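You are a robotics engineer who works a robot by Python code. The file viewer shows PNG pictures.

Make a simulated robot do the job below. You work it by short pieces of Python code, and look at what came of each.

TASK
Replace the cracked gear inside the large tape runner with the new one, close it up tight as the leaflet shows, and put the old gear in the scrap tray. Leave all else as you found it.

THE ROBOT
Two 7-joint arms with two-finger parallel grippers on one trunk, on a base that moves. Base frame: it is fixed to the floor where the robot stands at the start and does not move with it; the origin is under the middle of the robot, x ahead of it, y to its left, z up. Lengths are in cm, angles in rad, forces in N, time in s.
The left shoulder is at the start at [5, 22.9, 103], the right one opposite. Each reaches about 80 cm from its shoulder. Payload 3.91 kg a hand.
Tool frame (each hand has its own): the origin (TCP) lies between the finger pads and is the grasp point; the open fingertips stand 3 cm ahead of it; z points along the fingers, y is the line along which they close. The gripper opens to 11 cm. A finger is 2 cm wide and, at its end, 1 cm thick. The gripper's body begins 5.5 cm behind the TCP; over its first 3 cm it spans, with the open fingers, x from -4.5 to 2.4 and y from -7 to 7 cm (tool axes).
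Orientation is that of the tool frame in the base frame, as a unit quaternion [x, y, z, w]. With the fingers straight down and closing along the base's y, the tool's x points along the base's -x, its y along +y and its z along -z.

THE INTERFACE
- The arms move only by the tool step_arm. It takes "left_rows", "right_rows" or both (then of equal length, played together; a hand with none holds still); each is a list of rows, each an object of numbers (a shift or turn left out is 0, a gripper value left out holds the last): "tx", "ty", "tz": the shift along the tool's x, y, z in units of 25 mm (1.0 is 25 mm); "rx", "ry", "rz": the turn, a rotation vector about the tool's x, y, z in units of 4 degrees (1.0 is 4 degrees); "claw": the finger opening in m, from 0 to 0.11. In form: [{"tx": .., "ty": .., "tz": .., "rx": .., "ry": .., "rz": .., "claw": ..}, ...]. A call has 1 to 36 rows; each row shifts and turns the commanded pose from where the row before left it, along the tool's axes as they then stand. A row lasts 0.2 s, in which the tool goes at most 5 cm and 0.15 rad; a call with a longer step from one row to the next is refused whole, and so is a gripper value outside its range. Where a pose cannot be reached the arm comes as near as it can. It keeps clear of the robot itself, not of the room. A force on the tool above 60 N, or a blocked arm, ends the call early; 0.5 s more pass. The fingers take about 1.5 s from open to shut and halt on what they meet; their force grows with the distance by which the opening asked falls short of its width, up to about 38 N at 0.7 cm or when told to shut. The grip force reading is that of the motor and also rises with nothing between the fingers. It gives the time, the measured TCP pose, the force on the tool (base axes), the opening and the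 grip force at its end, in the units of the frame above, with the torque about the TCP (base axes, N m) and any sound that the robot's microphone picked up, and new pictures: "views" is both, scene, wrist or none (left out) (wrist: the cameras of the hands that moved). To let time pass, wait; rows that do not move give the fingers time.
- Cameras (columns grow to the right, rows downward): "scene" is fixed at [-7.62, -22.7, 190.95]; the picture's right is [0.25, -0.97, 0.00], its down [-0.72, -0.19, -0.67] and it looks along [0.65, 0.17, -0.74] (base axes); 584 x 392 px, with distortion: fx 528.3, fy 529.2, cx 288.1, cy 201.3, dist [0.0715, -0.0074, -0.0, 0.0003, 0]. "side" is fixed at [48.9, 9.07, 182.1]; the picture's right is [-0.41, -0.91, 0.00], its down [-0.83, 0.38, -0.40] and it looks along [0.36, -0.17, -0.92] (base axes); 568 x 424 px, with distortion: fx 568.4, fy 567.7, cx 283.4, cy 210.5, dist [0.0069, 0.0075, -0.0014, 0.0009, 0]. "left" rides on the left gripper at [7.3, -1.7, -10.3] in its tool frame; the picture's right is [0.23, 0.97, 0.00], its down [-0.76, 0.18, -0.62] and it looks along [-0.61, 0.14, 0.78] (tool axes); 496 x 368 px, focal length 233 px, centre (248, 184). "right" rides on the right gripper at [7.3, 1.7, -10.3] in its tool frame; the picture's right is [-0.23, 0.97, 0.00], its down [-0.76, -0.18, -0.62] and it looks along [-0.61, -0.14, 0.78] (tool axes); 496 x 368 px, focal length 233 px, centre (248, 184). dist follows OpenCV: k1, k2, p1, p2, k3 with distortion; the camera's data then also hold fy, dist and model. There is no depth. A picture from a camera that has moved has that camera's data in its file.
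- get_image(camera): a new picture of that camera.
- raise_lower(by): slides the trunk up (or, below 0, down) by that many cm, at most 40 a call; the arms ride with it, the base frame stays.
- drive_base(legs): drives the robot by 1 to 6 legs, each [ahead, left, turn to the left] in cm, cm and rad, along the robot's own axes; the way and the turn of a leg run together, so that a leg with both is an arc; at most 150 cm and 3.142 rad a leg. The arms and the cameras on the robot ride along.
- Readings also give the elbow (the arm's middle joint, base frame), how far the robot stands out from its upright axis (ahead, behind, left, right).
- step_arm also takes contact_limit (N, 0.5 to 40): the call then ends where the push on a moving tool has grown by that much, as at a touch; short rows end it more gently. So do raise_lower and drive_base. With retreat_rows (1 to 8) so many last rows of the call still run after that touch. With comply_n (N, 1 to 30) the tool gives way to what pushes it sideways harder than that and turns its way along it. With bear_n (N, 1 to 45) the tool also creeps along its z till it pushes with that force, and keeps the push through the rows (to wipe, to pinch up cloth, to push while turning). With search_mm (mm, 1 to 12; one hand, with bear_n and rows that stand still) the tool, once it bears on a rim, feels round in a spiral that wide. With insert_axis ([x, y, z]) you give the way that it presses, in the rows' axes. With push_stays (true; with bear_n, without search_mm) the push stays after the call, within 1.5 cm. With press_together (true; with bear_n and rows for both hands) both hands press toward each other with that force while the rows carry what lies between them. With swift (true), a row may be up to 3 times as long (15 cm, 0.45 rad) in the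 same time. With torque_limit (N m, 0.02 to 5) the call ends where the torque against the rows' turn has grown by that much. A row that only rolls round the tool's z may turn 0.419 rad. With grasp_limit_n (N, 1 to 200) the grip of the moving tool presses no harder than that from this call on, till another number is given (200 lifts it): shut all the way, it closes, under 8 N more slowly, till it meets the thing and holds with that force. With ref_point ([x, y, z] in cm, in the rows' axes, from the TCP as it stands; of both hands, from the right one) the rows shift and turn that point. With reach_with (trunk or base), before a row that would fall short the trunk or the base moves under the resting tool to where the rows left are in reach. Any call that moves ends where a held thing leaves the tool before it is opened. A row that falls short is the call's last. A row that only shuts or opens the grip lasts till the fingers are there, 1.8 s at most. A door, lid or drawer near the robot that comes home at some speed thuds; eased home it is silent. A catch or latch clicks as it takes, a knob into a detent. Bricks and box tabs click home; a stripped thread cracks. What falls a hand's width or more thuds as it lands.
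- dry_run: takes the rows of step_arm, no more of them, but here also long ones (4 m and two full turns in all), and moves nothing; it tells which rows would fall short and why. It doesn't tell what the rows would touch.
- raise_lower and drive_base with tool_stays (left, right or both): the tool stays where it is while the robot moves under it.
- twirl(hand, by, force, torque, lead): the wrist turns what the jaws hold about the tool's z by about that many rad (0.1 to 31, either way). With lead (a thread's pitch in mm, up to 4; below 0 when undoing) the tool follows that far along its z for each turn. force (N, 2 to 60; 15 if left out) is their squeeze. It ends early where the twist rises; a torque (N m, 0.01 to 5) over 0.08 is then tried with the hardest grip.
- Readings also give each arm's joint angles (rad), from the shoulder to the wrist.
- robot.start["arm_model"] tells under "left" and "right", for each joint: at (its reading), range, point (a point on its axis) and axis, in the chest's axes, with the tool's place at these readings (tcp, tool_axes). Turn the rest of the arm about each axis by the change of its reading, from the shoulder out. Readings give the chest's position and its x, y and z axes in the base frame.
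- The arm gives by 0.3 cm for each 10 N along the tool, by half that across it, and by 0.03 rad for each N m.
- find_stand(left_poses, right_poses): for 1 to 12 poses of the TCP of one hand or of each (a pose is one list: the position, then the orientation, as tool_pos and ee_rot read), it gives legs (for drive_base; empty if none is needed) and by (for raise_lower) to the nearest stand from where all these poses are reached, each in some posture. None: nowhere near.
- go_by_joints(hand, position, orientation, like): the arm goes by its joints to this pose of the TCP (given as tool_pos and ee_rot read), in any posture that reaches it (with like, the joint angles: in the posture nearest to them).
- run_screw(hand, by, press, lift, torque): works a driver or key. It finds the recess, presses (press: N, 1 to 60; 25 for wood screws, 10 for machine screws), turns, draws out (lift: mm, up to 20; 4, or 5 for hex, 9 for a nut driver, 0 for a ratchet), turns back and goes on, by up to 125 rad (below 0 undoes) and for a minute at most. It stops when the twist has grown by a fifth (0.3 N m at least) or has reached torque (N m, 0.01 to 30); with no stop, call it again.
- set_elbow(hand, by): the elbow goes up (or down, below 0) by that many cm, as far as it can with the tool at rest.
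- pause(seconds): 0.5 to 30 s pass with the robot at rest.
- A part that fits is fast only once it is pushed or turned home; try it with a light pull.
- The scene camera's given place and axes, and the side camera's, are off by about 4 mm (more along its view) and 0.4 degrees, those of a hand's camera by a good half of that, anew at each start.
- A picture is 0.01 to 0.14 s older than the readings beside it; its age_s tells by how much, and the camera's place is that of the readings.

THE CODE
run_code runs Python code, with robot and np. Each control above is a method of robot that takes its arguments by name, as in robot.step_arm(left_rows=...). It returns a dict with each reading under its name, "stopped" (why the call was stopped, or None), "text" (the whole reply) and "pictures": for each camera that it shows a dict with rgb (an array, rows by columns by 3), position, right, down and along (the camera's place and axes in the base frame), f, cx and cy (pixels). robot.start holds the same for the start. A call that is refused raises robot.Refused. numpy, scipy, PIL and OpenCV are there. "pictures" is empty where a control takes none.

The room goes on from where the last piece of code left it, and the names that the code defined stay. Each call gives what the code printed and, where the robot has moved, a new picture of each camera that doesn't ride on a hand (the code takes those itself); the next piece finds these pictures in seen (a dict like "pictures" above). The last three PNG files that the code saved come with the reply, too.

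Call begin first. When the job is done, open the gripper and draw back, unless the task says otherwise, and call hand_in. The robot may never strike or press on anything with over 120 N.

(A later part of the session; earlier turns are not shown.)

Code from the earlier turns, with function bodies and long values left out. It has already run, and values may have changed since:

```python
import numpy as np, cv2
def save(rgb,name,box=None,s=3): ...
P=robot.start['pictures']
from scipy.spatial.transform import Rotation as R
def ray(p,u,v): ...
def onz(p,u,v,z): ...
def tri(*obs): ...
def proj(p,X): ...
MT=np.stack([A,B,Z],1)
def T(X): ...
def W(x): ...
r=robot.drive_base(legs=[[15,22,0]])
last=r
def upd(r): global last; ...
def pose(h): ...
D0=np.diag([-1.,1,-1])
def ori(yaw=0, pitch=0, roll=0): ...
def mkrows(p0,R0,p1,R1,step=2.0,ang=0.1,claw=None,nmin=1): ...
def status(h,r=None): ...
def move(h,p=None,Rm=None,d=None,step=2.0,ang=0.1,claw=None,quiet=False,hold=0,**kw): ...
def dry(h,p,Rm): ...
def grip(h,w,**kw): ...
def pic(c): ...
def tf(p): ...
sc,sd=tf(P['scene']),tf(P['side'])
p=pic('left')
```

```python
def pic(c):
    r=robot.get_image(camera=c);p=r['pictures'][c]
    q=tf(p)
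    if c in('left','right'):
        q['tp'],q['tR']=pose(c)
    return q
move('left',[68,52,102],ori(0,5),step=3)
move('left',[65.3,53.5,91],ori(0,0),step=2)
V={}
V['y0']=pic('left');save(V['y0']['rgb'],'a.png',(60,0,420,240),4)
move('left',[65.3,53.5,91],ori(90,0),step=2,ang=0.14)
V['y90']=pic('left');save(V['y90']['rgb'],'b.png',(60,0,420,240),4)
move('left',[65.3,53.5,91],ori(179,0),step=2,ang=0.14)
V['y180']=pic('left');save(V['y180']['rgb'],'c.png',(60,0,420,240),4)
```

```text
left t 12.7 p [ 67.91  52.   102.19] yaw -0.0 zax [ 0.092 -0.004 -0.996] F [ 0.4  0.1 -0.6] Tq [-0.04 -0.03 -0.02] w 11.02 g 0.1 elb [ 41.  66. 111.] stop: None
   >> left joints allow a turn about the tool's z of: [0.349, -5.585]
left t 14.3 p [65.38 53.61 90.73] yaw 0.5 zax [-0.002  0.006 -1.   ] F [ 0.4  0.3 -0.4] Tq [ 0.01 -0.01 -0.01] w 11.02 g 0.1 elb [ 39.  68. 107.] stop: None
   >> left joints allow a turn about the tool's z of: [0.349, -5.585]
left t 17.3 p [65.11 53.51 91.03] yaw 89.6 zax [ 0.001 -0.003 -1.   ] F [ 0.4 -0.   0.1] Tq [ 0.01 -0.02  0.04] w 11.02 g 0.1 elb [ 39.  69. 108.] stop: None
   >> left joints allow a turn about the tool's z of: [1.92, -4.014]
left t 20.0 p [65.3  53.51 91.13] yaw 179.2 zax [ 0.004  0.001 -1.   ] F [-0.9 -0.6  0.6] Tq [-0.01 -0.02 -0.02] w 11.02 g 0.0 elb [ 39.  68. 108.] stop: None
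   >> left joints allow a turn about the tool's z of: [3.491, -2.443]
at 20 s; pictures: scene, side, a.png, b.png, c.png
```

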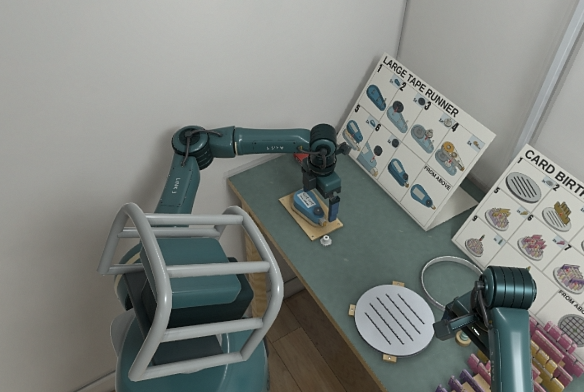

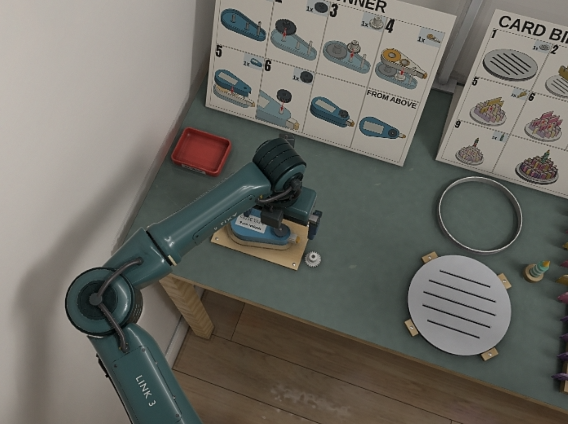

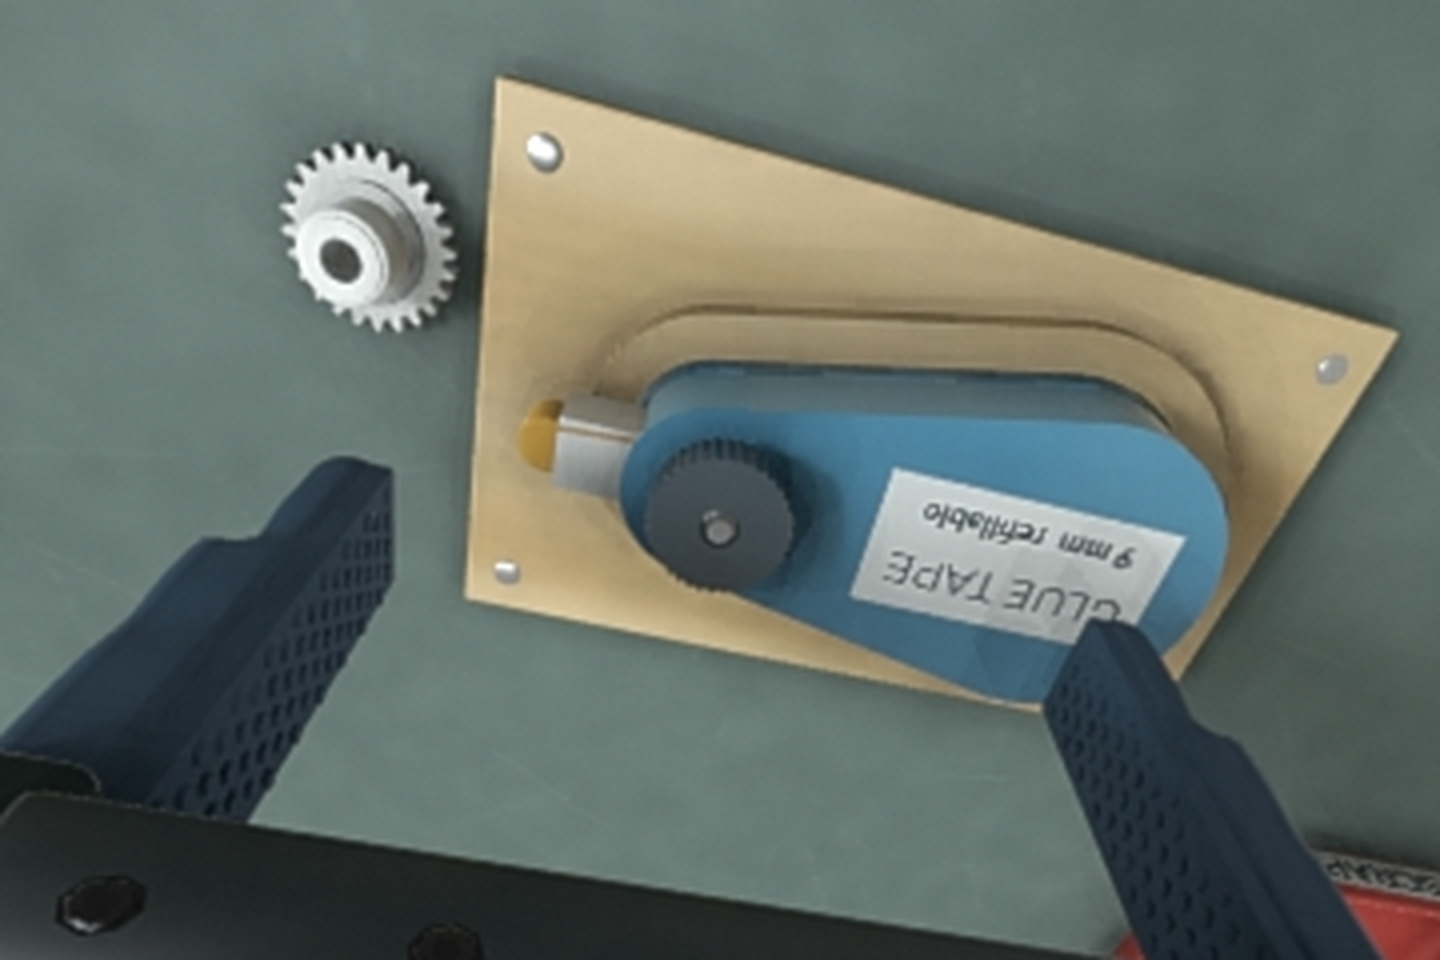

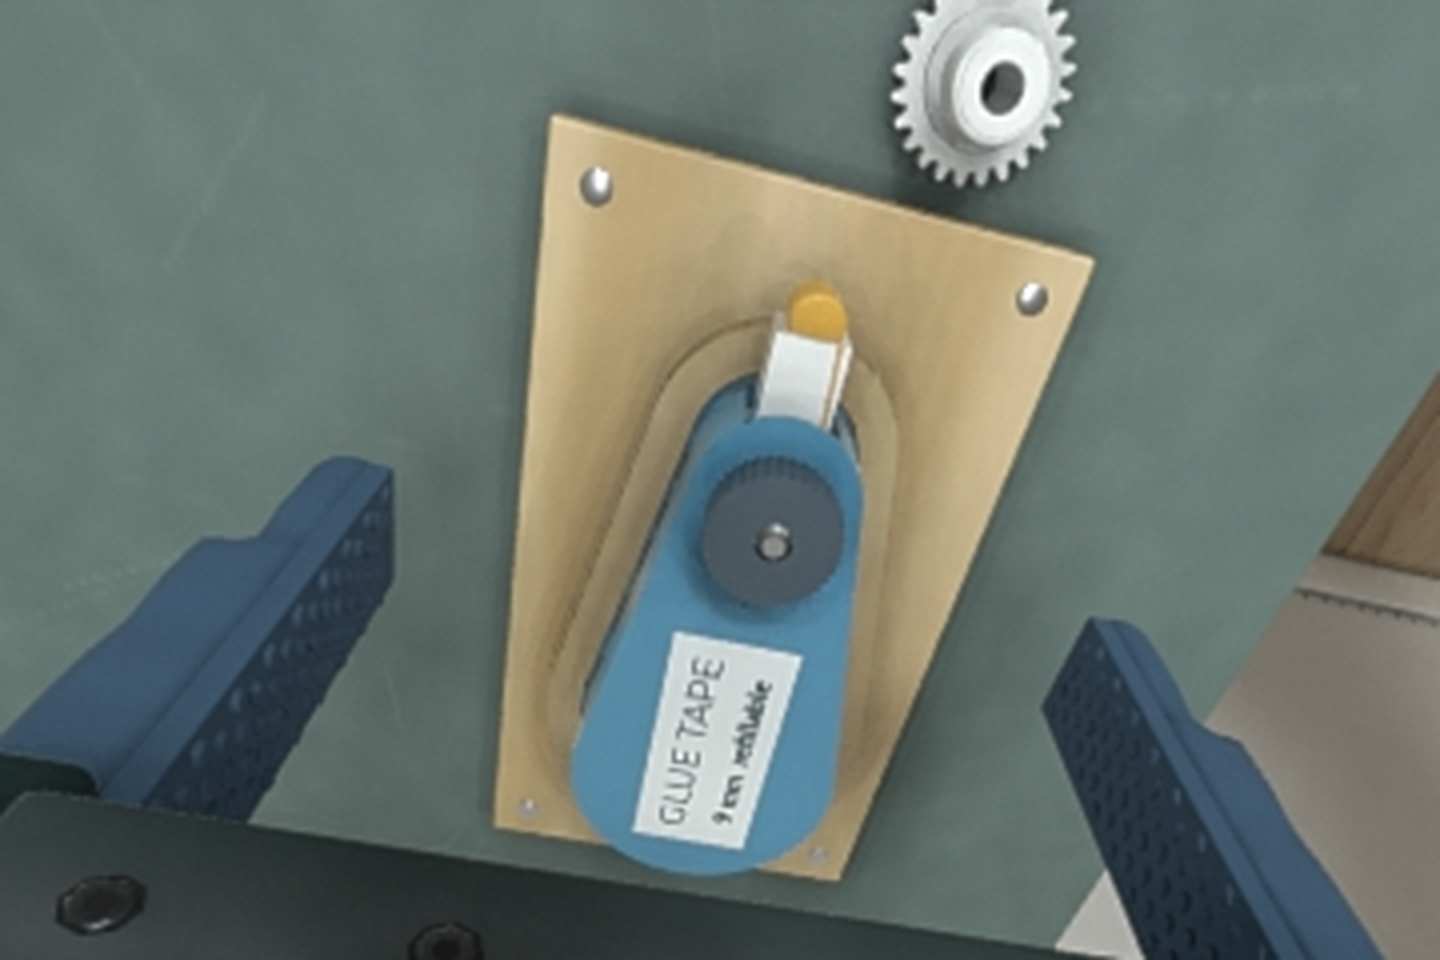

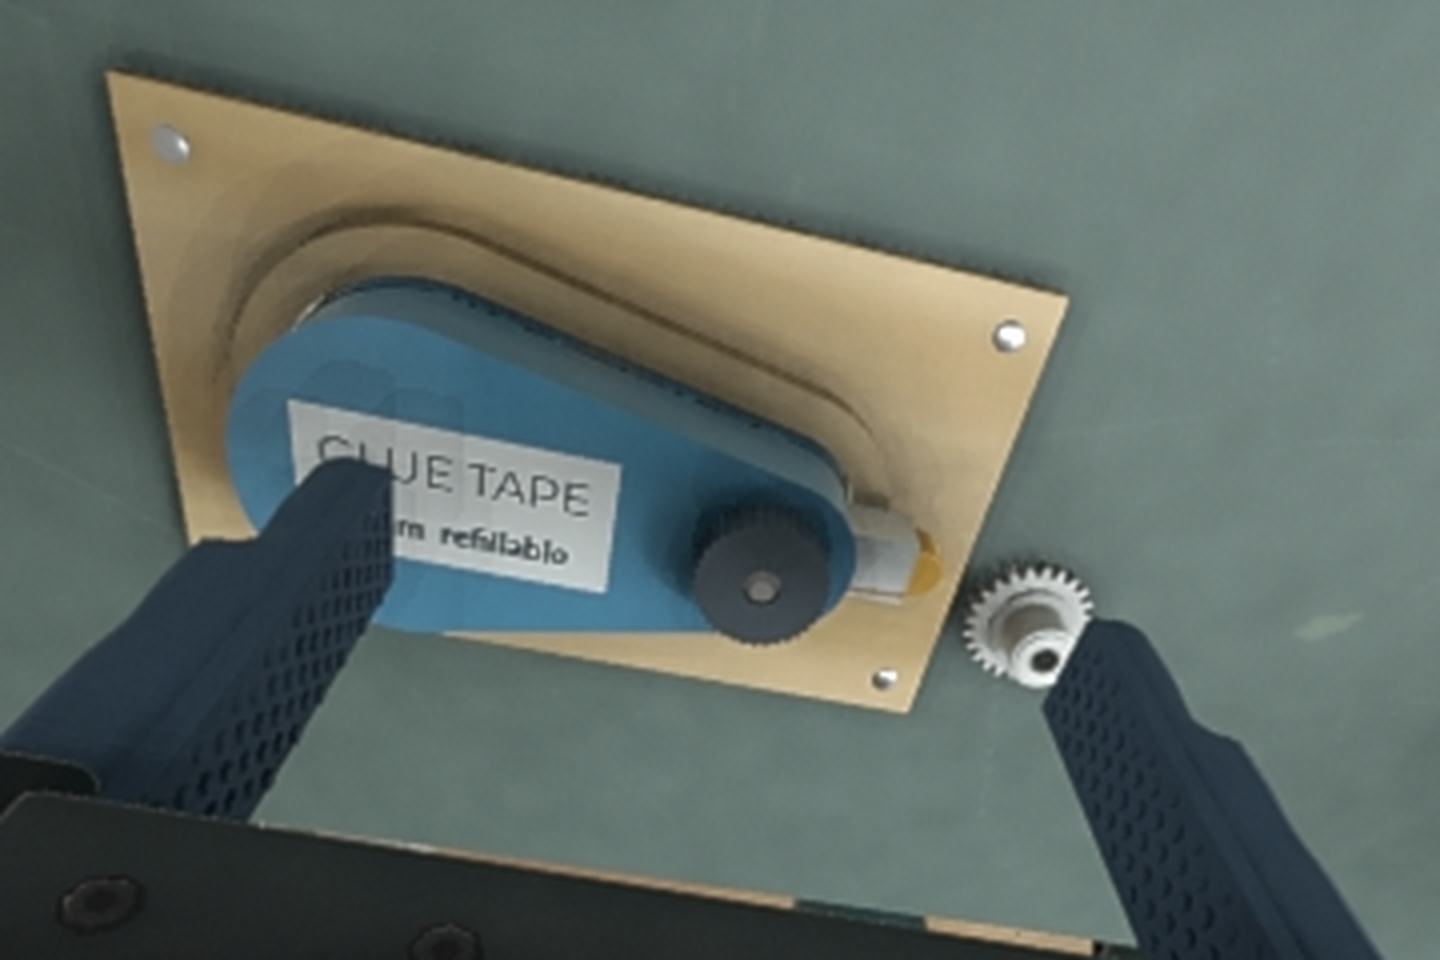

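```python
from scipy.optimize import least_squares
obs={'y0':dict(cNR=(497,76),sNR=(545,151),cNL=(1399,332),sNL=(1331,367),cFR=(466,597),sFR=(508,572),stud=(719,529),gear=(341,260),lNR=(894,467),lNL=(1186,537),lFR=(850,597)),
'y90':dict(cFR=(553,114),sFR=(597,186),cNR=(1095,261),sNR=(1032,298),cFL=(495,826),sFL=(528,807),cNL=(839,880),sNL=(819,855),stud=(773,545),gear=(1003,87),lFR=(675,631),lNR=(803,657),lFL=(633,832),lNL=(742,849)),
'y180':dict(cFL=(106,70),sFL=(171,144),cFR=(1069,297),sFR=(1009,336),cNR=(908,712),sNR=(884,679),stud=(762,588),gear=(1046,659),lFL=(288,399),lFR=(621,465),lNR=(606,593))}
OBS={k:{n:(u/4+60,v/4) for n,(u,v) in o.items()} for k,o in obs.items()}
for k in V:
    q=V[k];print(k,q['tR'].T@(q['position']-q['tp']),q['tR'].T@q['right'],q['tR'].T@q['along'],q['f'])
names=sorted({n for o in OBS.values() for n in o})
for n in names: print(n,tri(*[(V[k],*OBS[k][n]) for k in OBS if n in OBS[k]]))
```

```text
y0 [  7.463  -1.571 -10.462] [0.226 0.974 0.001] [-0.607  0.14   0.783] 233.2
y90 [  7.235  -1.679 -10.319] [ 0.229  0.973 -0.   ] [-0.604  0.142  0.784] 233.2
y180 [  7.395  -1.776 -10.27 ] [ 0.228  0.974 -0.   ] [-0.606  0.142  0.783] 233.2
cFL (array([69.613, 65.197, 82.828]), [0.053, 0.053])
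cFR (array([69.678, 48.403, 82.834]), [0.155, 0.073, 0.109])
cNL (array([59.91 , 64.926, 82.962]), [0.04, 0.04])
cNR (array([59.911, 48.397, 82.902]), [0.127, 0.097, 0.055])
gear (array([62.853, 46.35 , 84.243]), [0.13, 0.095, 0.078])
lFL (array([66.043, 61.51 , 85.934]), [0.033, 0.033])
lFR (array([66.07 , 55.941, 85.928]), [0.102, 0.017, 0.089])
lNL (array([63.513, 61.337, 86.   ]), [0.044, 0.044])
lNR (array([63.5  , 55.925, 85.93 ]), [0.107, 0.051, 0.062])
sFL (array([68.773, 64.326, 82.807]), [0.075, 0.075])
sFR (array([68.814, 49.264, 82.89 ]), [0.14, 0.064, 0.091])
sNL (array([60.754, 64.032, 83.018]), [0.034, 0.034])
sNR (array([60.752, 49.249, 82.887]), [0.13, 0.077, 0.06])
stud (array([64.796, 53.194, 86.982]), [0.119, 0.052, 0.075])
at 20 s; pictures: none, as the robot has not moved
```

```python
r=robot.get_image(camera='left');print(r.keys());print(r['text'])
print(tf(r['pictures']['left'])['position'],V['y180']['position'])
for i in range(3):
    upd(robot.pause(seconds=0.5));status('left')
    q=pic('left');print(q['position'],q['tR'].T@(q['position']-q['tp']))
print(last['text'])
```

```text
dict_keys(['stopped', 'text', 'taken', 'pictures'])
taken
[ 72.678  55.161 101.43 ] [ 72.678  55.161 101.43 ]
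left t 20.5 p [65.32 53.5  91.15] yaw 178.9 zax [ 0.003 -0.001 -1.   ] F [-0.9 -0.1  0.8] Tq [-0.02 -0.01 -0.02] w 11.02 g 0.1 elb [ 39.  68. 108.] stop: None
[ 72.642  55.112 101.51 ] [  7.32   -1.74  -10.343]
left t 21.0 p [65.31 53.49 91.14] yaw 178.9 zax [ 0.003 -0.001 -1.   ] F [-0.6  0.  -0.5] Tq [ 0.01 -0.    0.  ] w 11.02 g 0.0 elb [ 39.  68. 108.] stop: None
[ 72.642  55.098 101.5  ] [  7.327  -1.733 -10.343]
left t 21.5 p [65.31 53.49 91.14] yaw 178.9 zax [ 0.003 -0.001 -1.   ] F [0.6 0.1 0.8] Tq [-0.03 -0.04 -0.03] w 11.02 g 0.1 elb [ 39.  68. 108.] stop: None
[ 72.642  55.098 101.5  ] [  7.327  -1.733 -10.343]
t: 21.5
left_tool_pos: [84.16, -6.64, 91.14]
left_ee_rot: [0.924, -0.382, 0.001, 0.001]
left_force: [0.5, -0.3, 0.8]
left_mean force: [-0.04, 0.67, -0.21]
left_torque: [-0.05, -0.01, -0.03]
left_width: 11.02
left_grasp_force: 0.1
left_joint angles: [1.868, 0.948, -1.772, 1.545, -1.403, 1.614, 0.569]
left_elbow: [75.47, 22.21, 108.26]
right_tool_pos: [42.26, -42.07, 105.78]
right_ee_rot: [0.375, 0.927, 0.0, 0.0]
right_force: [-0.2, -1.2, -0.5]
right_mean force: [-0.07, 0.35, -0.2]
right_torque: [-0.02, 0.01, -0.01]
right_width: 11.0
right_grasp_force: 0.1
right_joint angles: [1.92, 0.768, -1.353, 1.609, -1.278, 2.009, -2.204]
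right_elbow: [15.43, -44.65, 111.47]
trunk travel left (down, up): [-25.0, 25.3]
robot x, y, heading: [26.03, 5.36, -0.77]
stands out: [60.1, 29.5, 53.5, 49.8]
chest position: [25.82, 5.17, 102.98]
chest axes: [[0.7185, -0.6955, 0.0], [0.6955, 0.7185, 0.0], [0.0, 0.0, 1.0]]
at 21 s; pictures: scene, side
```

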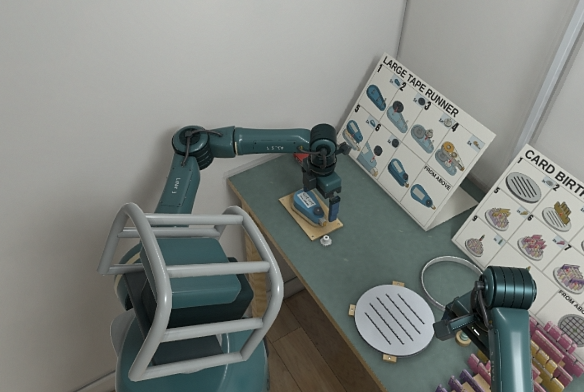

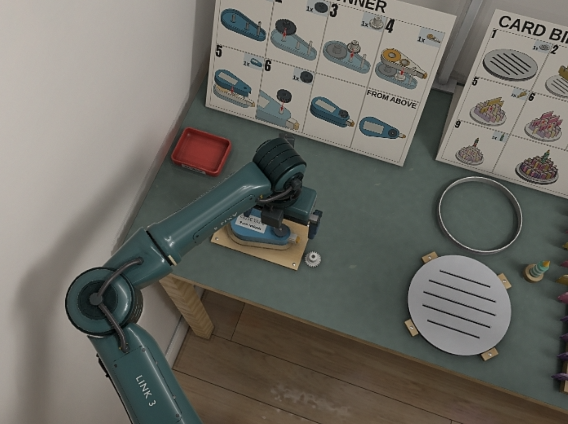

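```python
def look(h,name=None,fn=None,box=(60,0,420,240),s=4):
    upd(robot.pause(seconds=0.5))
    q=pic(h)
    if name: V[name]=q
    if fn: save(q['rgb'],fn,box,s)
    return q
move('left',[65.,55,92],ori(225,0),ang=0.14)
look('left','y225','a.png')
move('left',[65.,55,92],ori(45,0),ang=0.14)
look('left','y45','b.png')
move('left',[60,57,93],ori(0,15),ang=0.14)
move('left',[59.5,57,88.5],ori(0,38),ang=0.1)
look('left','obl','c.png')
```

```text
left t 23.0 p [64.92 55.02 92.06] yaw -134.9 zax [ 0.004  0.001 -1.   ] F [-0.6 -0.4  0. ] Tq [0.02 0.02 0.03] w 11.02 g 0.0 elb [ 38.  69. 109.] stop: None
   >> left joints allow a turn about the tool's z of: [4.363, -1.571]
left t 28.6 p [64.9  54.95 91.92] yaw 44.9 zax [-0.001 -0.004 -1.   ] F [-0.9 -0.5  0. ] Tq [-0.01 -0.01 -0.01] w 11.02 g 0.2 elb [ 38.  69. 108.] stop: None
   >> left joints allow a turn about the tool's z of: [1.222, -4.712]
left t 30.7 p [60.25 56.91 92.94] yaw 0.1 zax [ 0.258  0.006 -0.966] F [-0.1 -0.6 -1.2] Tq [ 0.03 -0.03  0.  ] w 11.02 g 0.0 elb [ 31.  73. 106.] stop: None
   >> left joints allow a turn about the tool's z of: [0.524, -5.411]
left t 32.2 p [59.39 57.05 88.55] yaw -0.1 zax [ 0.614 -0.002 -0.789] F [ 0.7 -0.9 -0.2] Tq [0.04 0.02 0.01] w 11.02 g 0.0 elb [ 24.  75. 103.] stop: None
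   >> left joints allow a turn about the tool's z of: [0.698, -5.236]
at 33 s; pictures: scene, side, a.png, b.png, c.png
```

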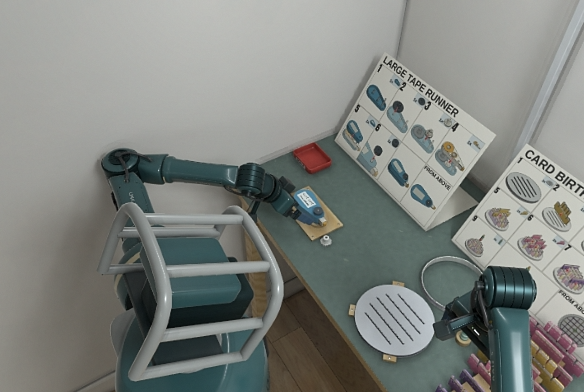

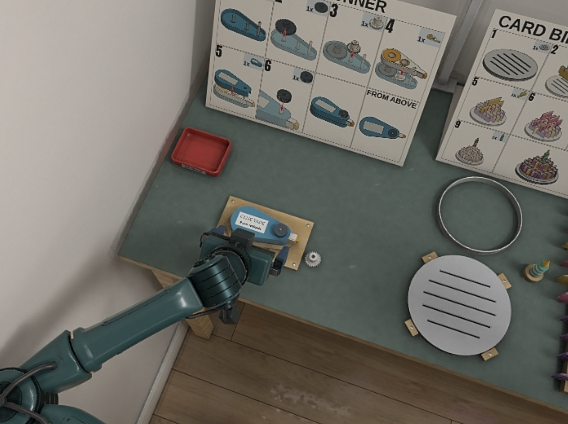

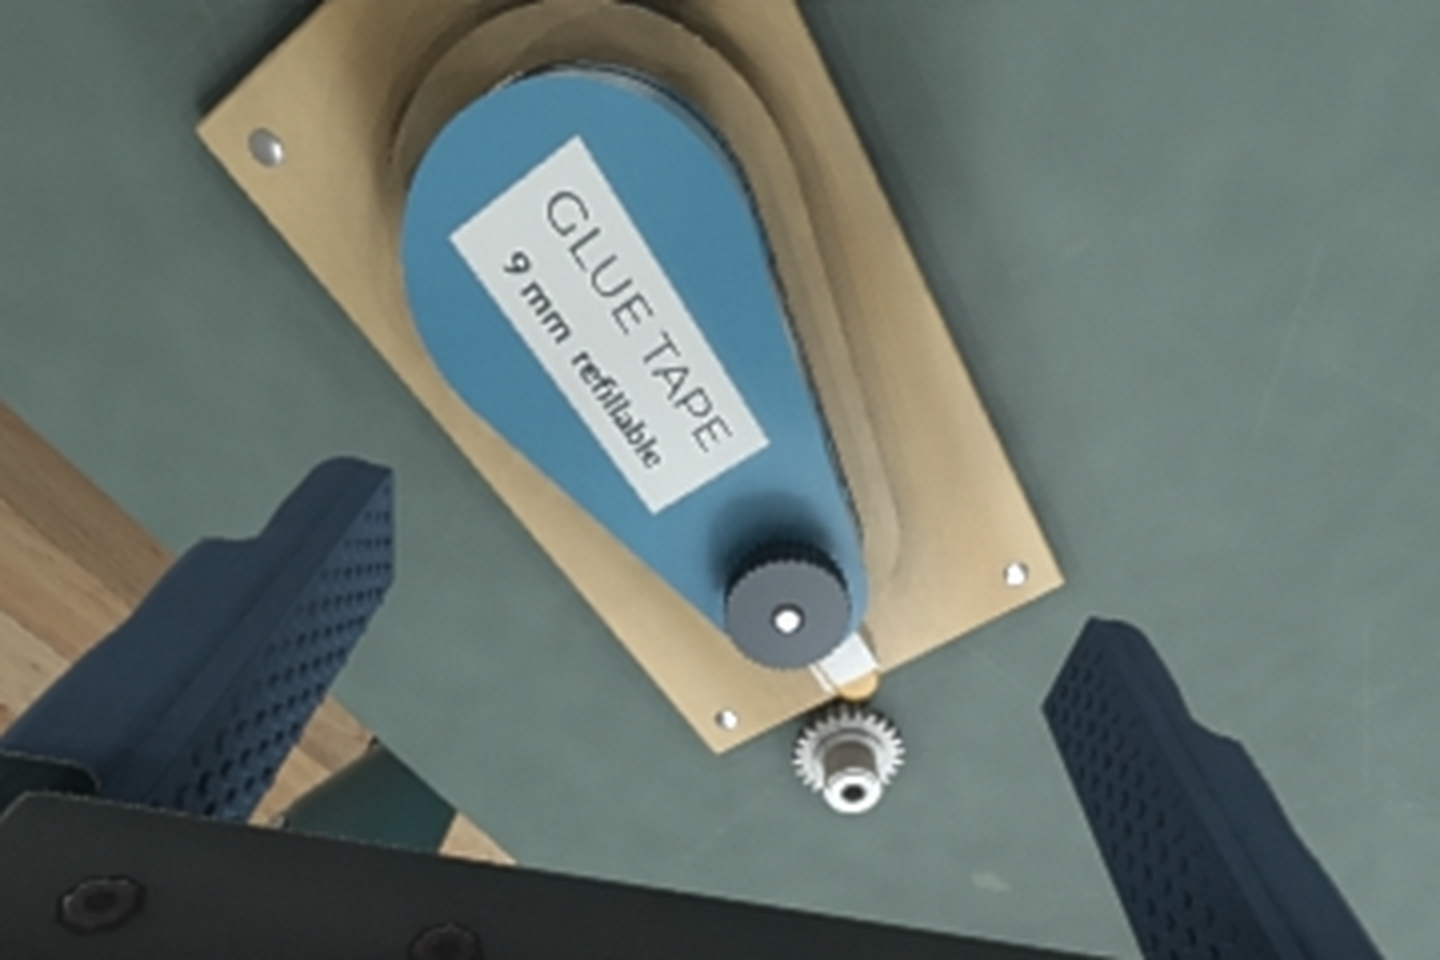

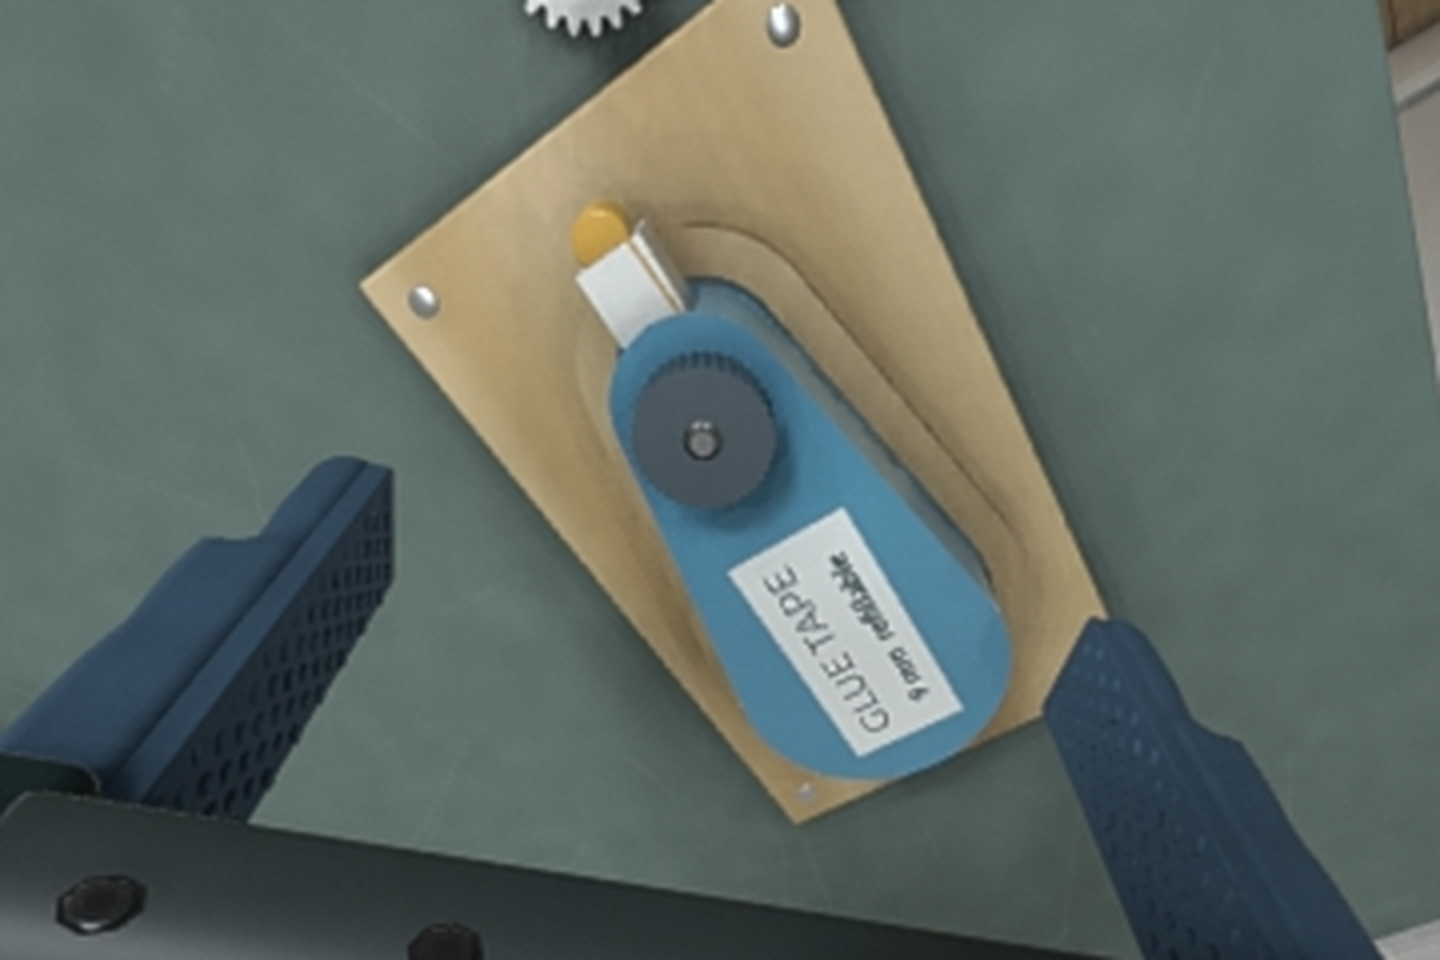

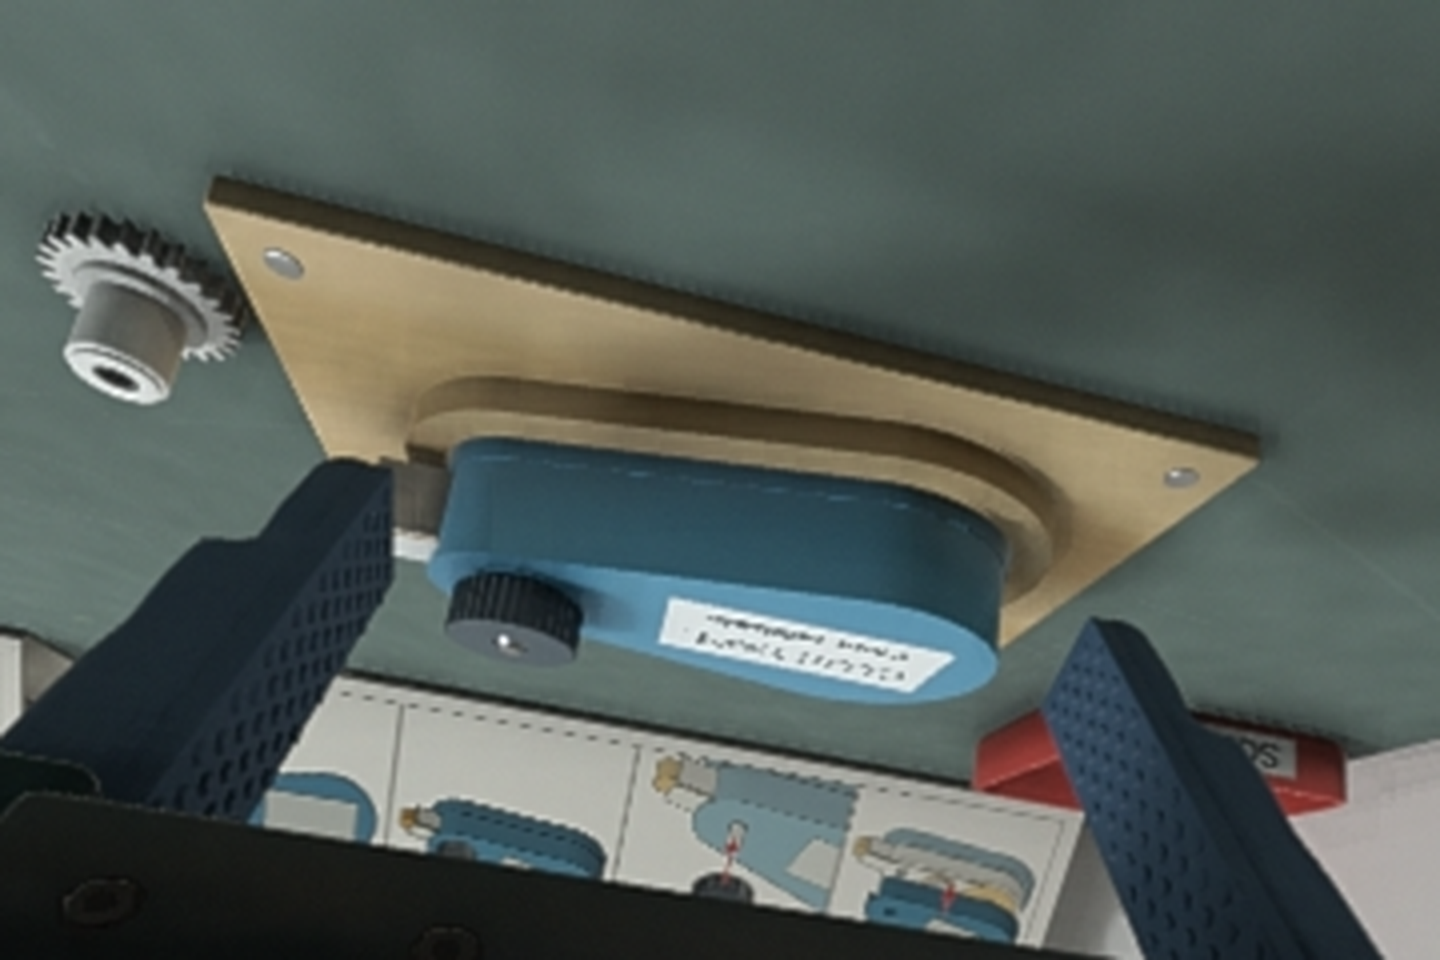

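```python
move('left',[61,55,93],ori(0,22),ang=0.1)
move('left',[66,52,95],ori(0,0),ang=0.1)
obs['y225']=dict(cNL=(195,130),sNL=(266,147),cFR=(1065,582),sFR=(1016,573),cNR=(719,754),sNR=(726,718),stud=(787,621),gear=(852,792),lFL=(579,135),lNL=(449,237),lFR=(770,442),lNR=(656,515))
obs['y45']=dict(cFR=(360,286),sFR=(424,301),sNR=(783,24),cFL=(798,825),sFL=(806,792),stud=(702,441),lFR=(727,573),lNR=(843,507),lNL=(963,709),lFL=(860,757))
obs['obl']=dict(cNR=(204,204),sNR=(284,263),cNL=(1260,460),sNL=(1181,477),gear=(116,376),lNR=(668,598),lFR=(659,641),lNL=(957,654),lFL=(911,692))
OBS={k:{n:(u/4+60,v/4) for n,(u,v) in o.items()} for k,o in obs.items()}
names=sorted({n for o in OBS.values() for n in o});keys=list(OBS)
X0=np.array([tri(*[(V[k],*OBS[k][n]) for k in OBS if n in OBS[k]])[0] for n in names])
def camR(q): return np.stack([q['right'],q['down'],q['along']],1)
def adj(q,dc,dr,dp=np.zeros(3),dw=np.zeros(3),f=None):
    Rc=camR(q);u,_,vt=np.linalg.svd(Rc);Rc=u@vt
    o=dict(q);pos=q['position']+Rc@dc+dp
    Rn=R.from_rotvec(dw).as_matrix()@Rc@R.from_rotvec(dr).as_matrix()
    o.update(position=pos,right=Rn[:,0],down=Rn[:,1],along=Rn[:,2])
    if f: o['f']=f
    return o
def res(x):
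    dc,dr=x[:3],x[3:6];X=x[6:6+3*len(names)].reshape(-1,3);E=x[6+3*len(names):].reshape(-1,6)
    out=[dc/0.25,dr/0.005]
    for i,k in enumerate(keys):
        q=adj(V[k],dc,dr,E[i,:3],E[i,3:])
        for n,uv in OBS[k].items(): out.append((proj(q,X[names.index(n)])[0]-uv)/0.3)
        out+= [E[i,:3]/0.07,E[i,3:]/0.0025]
    return np.concatenate(out)
s=least_squares(res,np.r_[np.zeros(6),X0.ravel(),np.zeros(6*len(keys))])
x=s.x;DC,DR=x[:3],x[3:6];print('dc',DC,'dr',np.degrees(DR),'cost',s.cost,len(s.fun)-len(x))
cov=np.linalg.inv(s.jac.T@s.jac);print('sd',np.sqrt(np.diag(cov))[:12])
LM={n:x[6+3*i:9+3*i] for i,n in enumerate(names)}
for n in names: print(n,LM[n])
E=x[6+3*len(names):].reshape(-1,6);print(E)
VC={k:adj(V[k],DC,DR,E[i,:3],E[i,3:]) for i,k in enumerate(keys)}
print('wall',onz(VC['obl'],1440/4+60,738/4,82.5),onz(VC['obl'],1355/4+60,755/4,82.5))
```

```text
left t 33.9 p [60.69 55.   93.18] yaw 0.2 zax [ 0.377  0.004 -0.926] F [-0.1  0.6  1. ] Tq [-0.01  0.03  0.01] w 11.02 g 0.1 elb [ 30.  73. 106.] stop: None
   >> left joints allow a turn about the tool's z of: [0.524, -5.411]
left t 35.8 p [66.26 52.16 94.88] yaw -0.1 zax [-0.004 -0.001 -1.   ] F [ 0.1  0.1 -0.4] Tq [ 0.01 -0.01  0.  ] w 11.02 g 0.1 elb [ 41.  67. 109.] stop: None
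   >> left joints allow a turn about the tool's z of: [0.349, -5.585]
dc [ 0.049 -0.166 -0.103] dr [-0.081  0.05   0.104] cost 30.322151570485893 92
sd [0.052 0.099 0.218 0.002 0.003 0.003 0.083 0.138 0.148 0.074 0.086 0.137]
cFL [69.707 65.265 82.579]
cFR [69.719 48.303 82.484]
cNL [59.758 65.256 82.541]
cNR [59.772 48.315 82.53 ]
gear [62.757 46.222 83.917]
lFL [66.059 61.597 85.634]
lFR [66.061 55.997 85.588]
lNL [63.446 61.606 85.6  ]
lNR [63.442 55.966 85.615]
sFL [68.857 64.373 82.568]
sFR [68.837 49.175 82.534]
sNL [60.637 64.392 82.576]
sNR [60.633 49.18  82.546]
stud [64.742 53.184 86.69 ]
[[ 0.037  0.024 -0.051  0.002  0.001  0.002]
 [ 0.032 -0.048  0.048  0.001 -0.002  0.001]
 [-0.059 -0.035 -0.014 -0.001  0.001 -0.006]
 [ 0.046  0.077  0.018  0.    -0.001  0.003]
 [-0.035  0.034 -0.067 -0.001  0.001  0.001]
 [-0.021 -0.053  0.067 -0.    -0.001 -0.001]]
wall [70.218 79.383 82.5  ] [73.051 79.072 82.5  ]
at 36 s; pictures: scene, side
```

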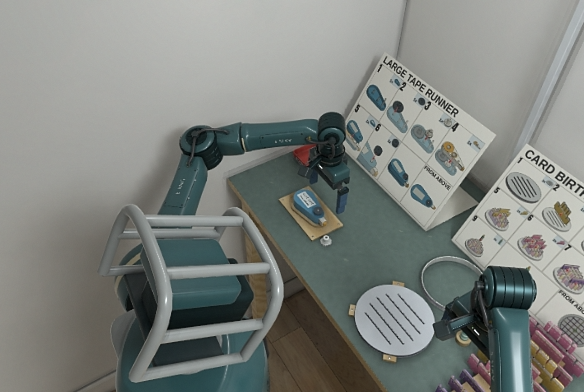

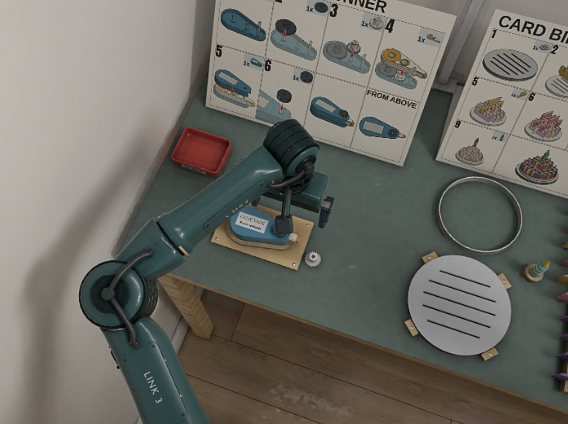

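```python
upd(robot.drive_base(legs=[[1.5,-5,0]]));status('left');status('right')
# nominal camera in tool frame
CP=np.array([7.327,-1.733,-10.343])
q=pic('left');upd(robot.pause(seconds=0.5));q=pic('left')
CR=q['tR'].T@camR(q);u_,_,vt_=np.linalg.svd(CR);CR=u_@vt_;print(CR,q['tR'].T@(q['position']-q['tp']))
def toolcam(dc=None,dr=None):
    dc=DC if dc is None else dc;dr=DR if dr is None else dr
    return adj(dict(position=CP,right=CR[:,0],down=CR[:,1],along=CR[:,2],f=233.2,cx=248.,cy=184.),dc,dr)
tc=toolcam()
for n,(u,v),y in [('L near',(392,470),-5.51),('L far',(393,578),-5.51),('R near',(1092,618),5.51),('R far',(1043,706),5.51)]:
    o,d=ray(tc,u/4+60,v/4);print(n,o+d*(y-o[1])/d[1])
move('left',[64.74,53.2,93],ori(90,0),ang=0.14,claw=0.04)
q=look('left','b1','a.png')
```

```text
left t 37.1 p [67.83 47.2  94.78] yaw -0.2 zax [-0.004 -0.001 -1.   ] F [-0.9 -0.1  1. ] Tq [-0.04  0.03 -0.04] w 11.02 g 0.1 elb [ 42.  62. 109.] stop: None
right t 37.1 p [ 60.97  -6.1  105.73] yaw -0.2 zax [ 0.  0. -1.] F [-0.2  0.4  0.4] Tq [ 0.02 -0.02  0.04] w 11.0 g 0.1 elb [ 43. -26. 111.] stop: None
[[ 0.228 -0.762 -0.606]
 [ 0.974  0.178  0.142]
 [-0.    -0.623  0.782]] [  7.265  -1.664 -10.391]
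L near [ 1.137 -5.51   2.521]
L far [-0.659 -5.51   2.528]
R near [1.013 5.51  2.75 ]
R far [-0.87  5.51  2.81]
left t 40.5 p [64.8  53.14 93.07] yaw 90.0 zax [ 0.002 -0.001 -1.   ] F [-0.2  0.8  0.1] Tq [-0.02 -0.03  0.  ] w 3.99 g 0.0 elb [ 38.  66. 108.] stop: None
   >> left joints allow a turn about the tool's z of: [1.92, -4.014]
at 41 s; pictures: scene, side, a.png
```

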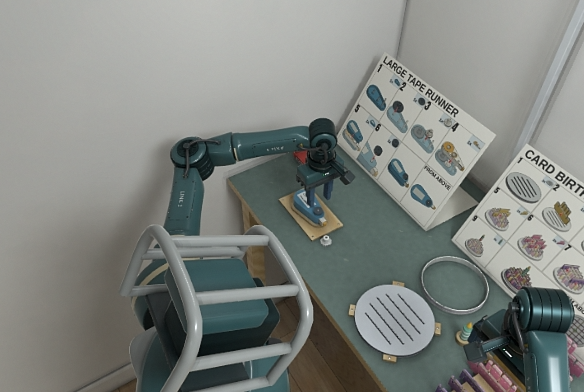

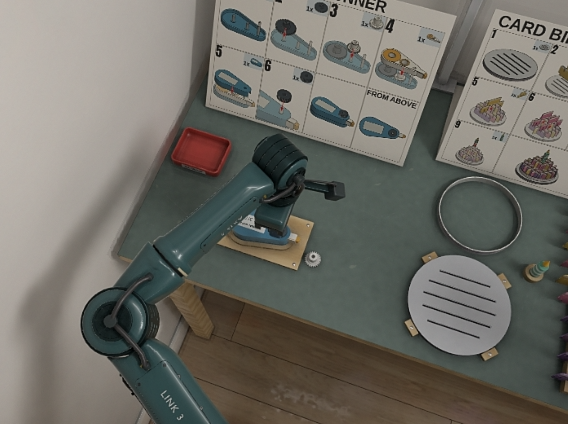

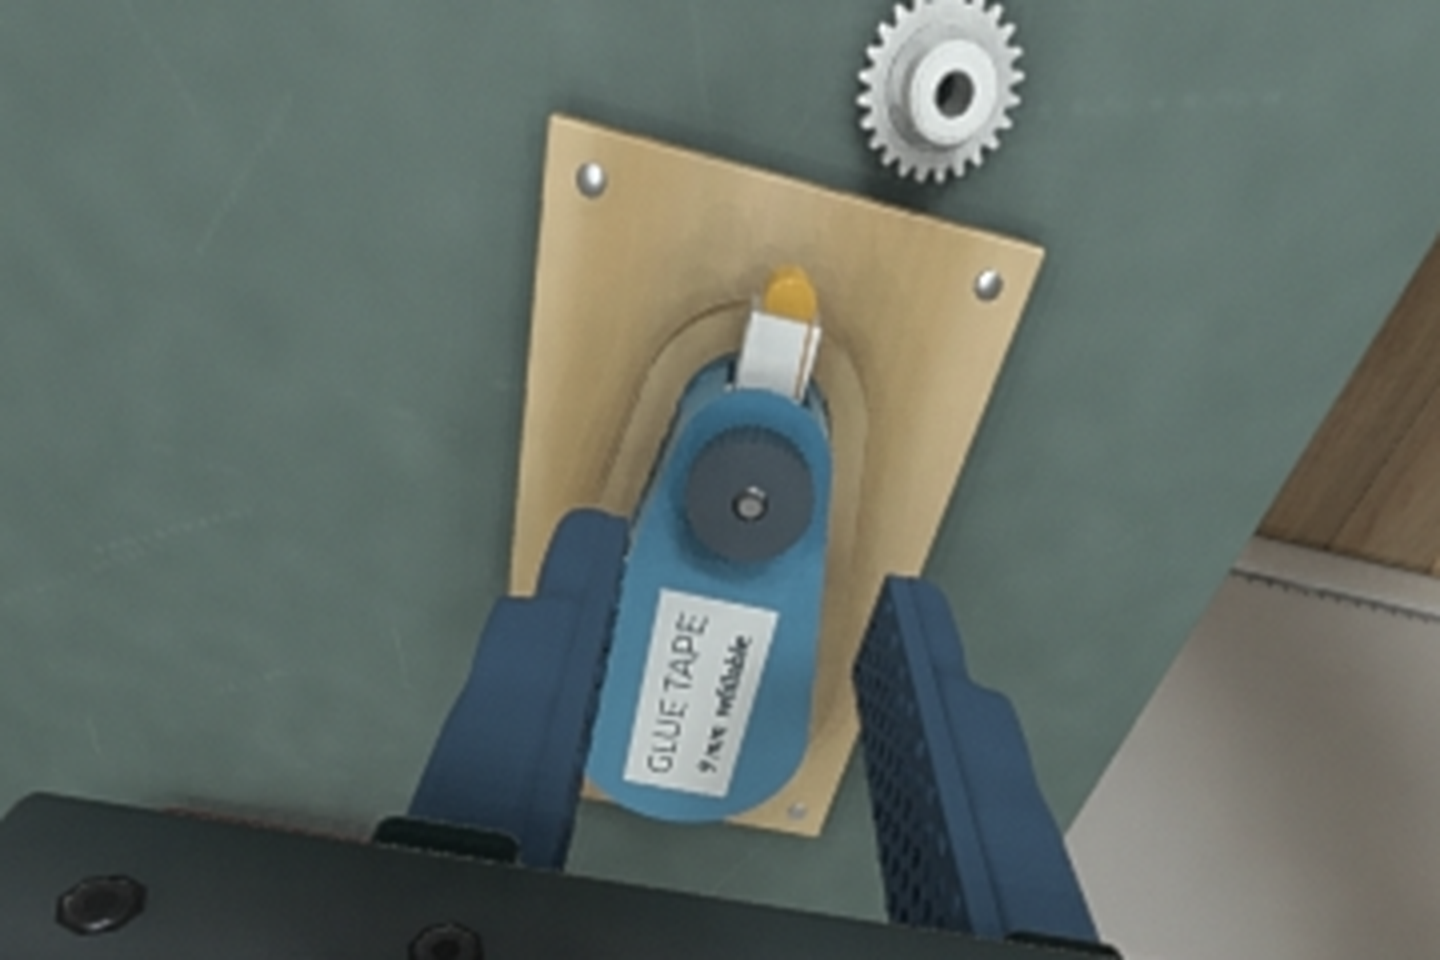

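```python
from scipy.ndimage import map_coordinates, gaussian_filter
FING=[((392,470),1,-5.51),((393,578),-1,-5.51),((1092,618),1,5.51),((1043,706),-1,5.51)]
CP=np.array([7.3,-1.7,-10.35])
nb=6+3*len(names)+6*len(keys)
def res2(x):
    tc=toolcam(x[:3],x[3:6]);hw,zt=x[nb:]
    o=[res(x[:nb])]
    for (u,v),sx,y in FING: o.append((proj(tc,[sx*hw,y,zt])[0]-[u/4+60,v/4])/0.6)
    return np.concatenate(o)
s2=least_squares(res2,np.r_[x,0.95,2.8]);x2=s2.x
print(x2[:3],np.degrees(x2[3:6]),x2[nb:],s2.cost)
DC,DR=x2[:3],x2[3:6];LM={n:x2[6+3*i:9+3*i] for i,n in enumerate(names)}
E=x2[6+3*len(names):nb].reshape(-1,6);VC={k:adj(V[k],DC,DR,E[i,:3],E[i,3:]) for i,k in enumerate(keys)}
for n in names: print(n,LM[n])
print('cam in tool',toolcam()['position'])
PLC=[LM[n] for n in('cNR','cNL','cFL','cFR')]
def samp(img,uv): return map_coordinates(img,[uv[...,1]-0.5,uv[...,0]-0.5],order=1,mode='nearest')
def loc(q,verbose=True,sp=0.12,sr=0.003):
    rgb=q['rgb'].astype(float);G=gaussian_filter(rgb[...,0],0.6)
    dp=np.zeros(3);dw=np.zeros(3);cen=np.mean(PLC,0)
    for it,rad in enumerate((7,3)):
        c=adj(q,DC,DR,dp,dw);data=[]
        for i in range(4):
            a_,b_=PLC[i],PLC[(i+1)%4]
            for t in np.linspace(0.04,0.96,40):
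                X=a_+(b_-a_)*t;uv=proj(c,X)[0]
                if not(8<uv[0]<488 and 8<uv[1]<360): continue
                tg=proj(c,X+(b_-a_)*0.01)[0]-uv;tg/=np.linalg.norm(tg);n=np.array([tg[1],-tg[0]])
                if n@(proj(c,X+(X-cen)*0.05)[0]-uv)<0:n=-n
                ss=np.arange(-rad,rad+.01,0.25);pr=samp(G,uv+ss[:,None]*n);g=-(np.gradient(pr,0.25))
                j=int(np.argmax(g))
                if j<3 or j>len(ss)-4 or g[j]<12: continue
                w=np.clip(g[j-3:j+4]-g[j]*0.5,0,None);s0=(w*ss[j-3:j+4]).sum()/w.sum()
                pin=uv+(s0-2.5)*n;pout=uv+(s0+7)*n
                ci=np.array([samp(rgb[...,k],pin[None])[0] for k in range(3)]);co=np.array([samp(rgb[...,k],pout[None])[0] for k in range(3)])
                if not(ci[0]>ci[1]+5 and ci[1]>ci[2]+15 and ci[0]>100): continue
                if not(co[1]>co[0] and co[1]>co[2]-2): continue
                data.append((X,n,uv+s0*n,i))
        if len(data)<8: print('loc: few edges');break
        Xs=np.array([d[0] for d in data]);Ns=np.array([d[1] for d in data]);Us=np.array([d[2] for d in data])
        def f(y): return np.r_[((proj(adj(q,DC,DR,y[:3],y[3:]),Xs)-Us)*Ns).sum(1)/0.8,y[:3]/sp,y[3:]/sr]
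        so=least_squares(f,np.r_[dp,dw],loss='soft_l1');dp,dw=so.x[:3],so.x[3:]
    c=adj(q,DC,DR,dp,dw);tc=toolcam()
    c['tR']=camR(c)@camR(tc).T;c['tp']=c['position']-c['tR']@tc['position']
    if verbose and len(data)>=8:
        print('loc n',np.bincount([d[3] for d in data],minlength=4),'rms %.2f'%(np.std(so.fun[:-6])*0.8),'dp',dp,'dw',dw,'| tcp',c['tp'],'yaw %.2f'%np.degrees(np.arctan2(-c['tR'][0,1],c['tR'][1,1])),'z',c['tR'][:,2])
    return c
for k in V:
    print(k,V[k]['tp']);c=loc(V[k])
    if k in OBS: print('    stud err',[(n,(proj(c,LM[n])[0]-OBS[k][n]).round(1)) for n in('stud','gear') if n in OBS[k]])
c=loc(V['b1']);print(proj(c,LM['stud'])[0]*4-[240,0])
```

```text
[ 0.035 -0.179  0.074] [-0.084  0.081  0.061] [0.916 2.84 ] 31.086195789946558
cFL [69.644 65.159 82.633]
cFR [69.671 48.379 82.543]
cNL [59.802 65.14  82.597]
cNR [59.832 48.381 82.587]
gear [62.787 46.313 83.96 ]
lFL [66.038 61.526 85.657]
lFR [66.046 55.986 85.613]
lNL [63.453 61.533 85.624]
lNR [63.455 55.953 85.639]
sFL [68.804 64.276 82.623]
sFR [68.798 49.241 82.592]
sNL [60.672 64.286 82.632]
sNR [60.683 49.238 82.603]
stud [64.744 53.202 86.704]
cam in tool [  7.4    -1.687 -10.18 ]
y0 [65.383 53.606 90.73 ]
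loc n [40 34 27 40] rms 0.14 dp [ 0.039  0.032 -0.112] dw [0.002 0.002 0.002] | tcp [65.24  53.777 90.721] yaw 0.53 z [-0.004  0.006 -1.   ]
    stud err [('stud', array([0. , 0.4])), ('gear', array([-0.6, -0.1]))]
y90 [65.112 53.512 91.03 ]
loc n [40 17 40 40] rms 0.15 dp [ 0.029 -0.004 -0.018] dw [ 0.    -0.001  0.002] | tcp [65.115 53.541 90.96 ] yaw 89.80 z [ 0.003 -0.005 -1.   ]
    stud err [('stud', array([ 0.2, -0. ])), ('gear', array([ 0.2, -0.6]))]
y180 [65.296 53.508 91.13 ]
loc n [23 36 40 40] rms 0.14 dp [-0.082 -0.017 -0.06 ] dw [-0.    -0.001 -0.005] | tcp [65.319 53.601 90.979] yaw 178.89 z [ 0.005  0.001 -1.   ]
    stud err [('stud', array([0.3, 0.6])), ('gear', array([-0. ,  0.7]))]
y225 [64.916 55.001 92.05 ]
loc n [40 10 30 37] rms 0.20 dp [ 0.05   0.054 -0.044] dw [ 0.002 -0.001  0.003] | tcp [65.036 55.131 91.848] yaw -134.95 z [ 0.004  0.005 -1.   ]
    stud err [('stud', array([ 0.2, -0. ])), ('gear', array([0.4, 0.5]))]
y45 [64.901 54.945 91.91 ]
loc n [33 14 40 31] rms 0.10 dp [-0.045  0.006 -0.154] dw [0.    0.001 0.002] | tcp [64.994 55.046 91.794] yaw 45.08 z [-0.003 -0.003 -1.   ]
    stud err [('stud', array([-0. ,  0.4]))]
obl [59.371 57.052 88.54 ]
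loc n [40 38  0 27] rms 0.14 dp [ 0.084 -0.086  0.05 ] dw [-0.001  0.     0.001] | tcp [59.505 57.136 88.485] yaw -0.08 z [ 0.614 -0.002 -0.79 ]
    stud err [('gear', array([-0.9, -0.4]))]
b1 [64.808 53.136 93.06 ]
loc n [24 10 25 40] rms 0.14 dp [ 0.031  0.021 -0.063] dw [-0.001 -0.001  0.   ] | tcp [64.781 53.242 92.944] yaw 90.10 z [ 0.001 -0.001 -1.   ]
loc n [24 10 25 40] rms 0.14 dp [ 0.031  0.021 -0.063] dw [-0.001 -0.001  0.   ] | tcp [64.781 53.242 92.944] yaw 90.10 z [ 0.001 -0.001 -1.   ]
[750.463 505.764]
at 41 s; pictures: none, as the robot has not moved
```

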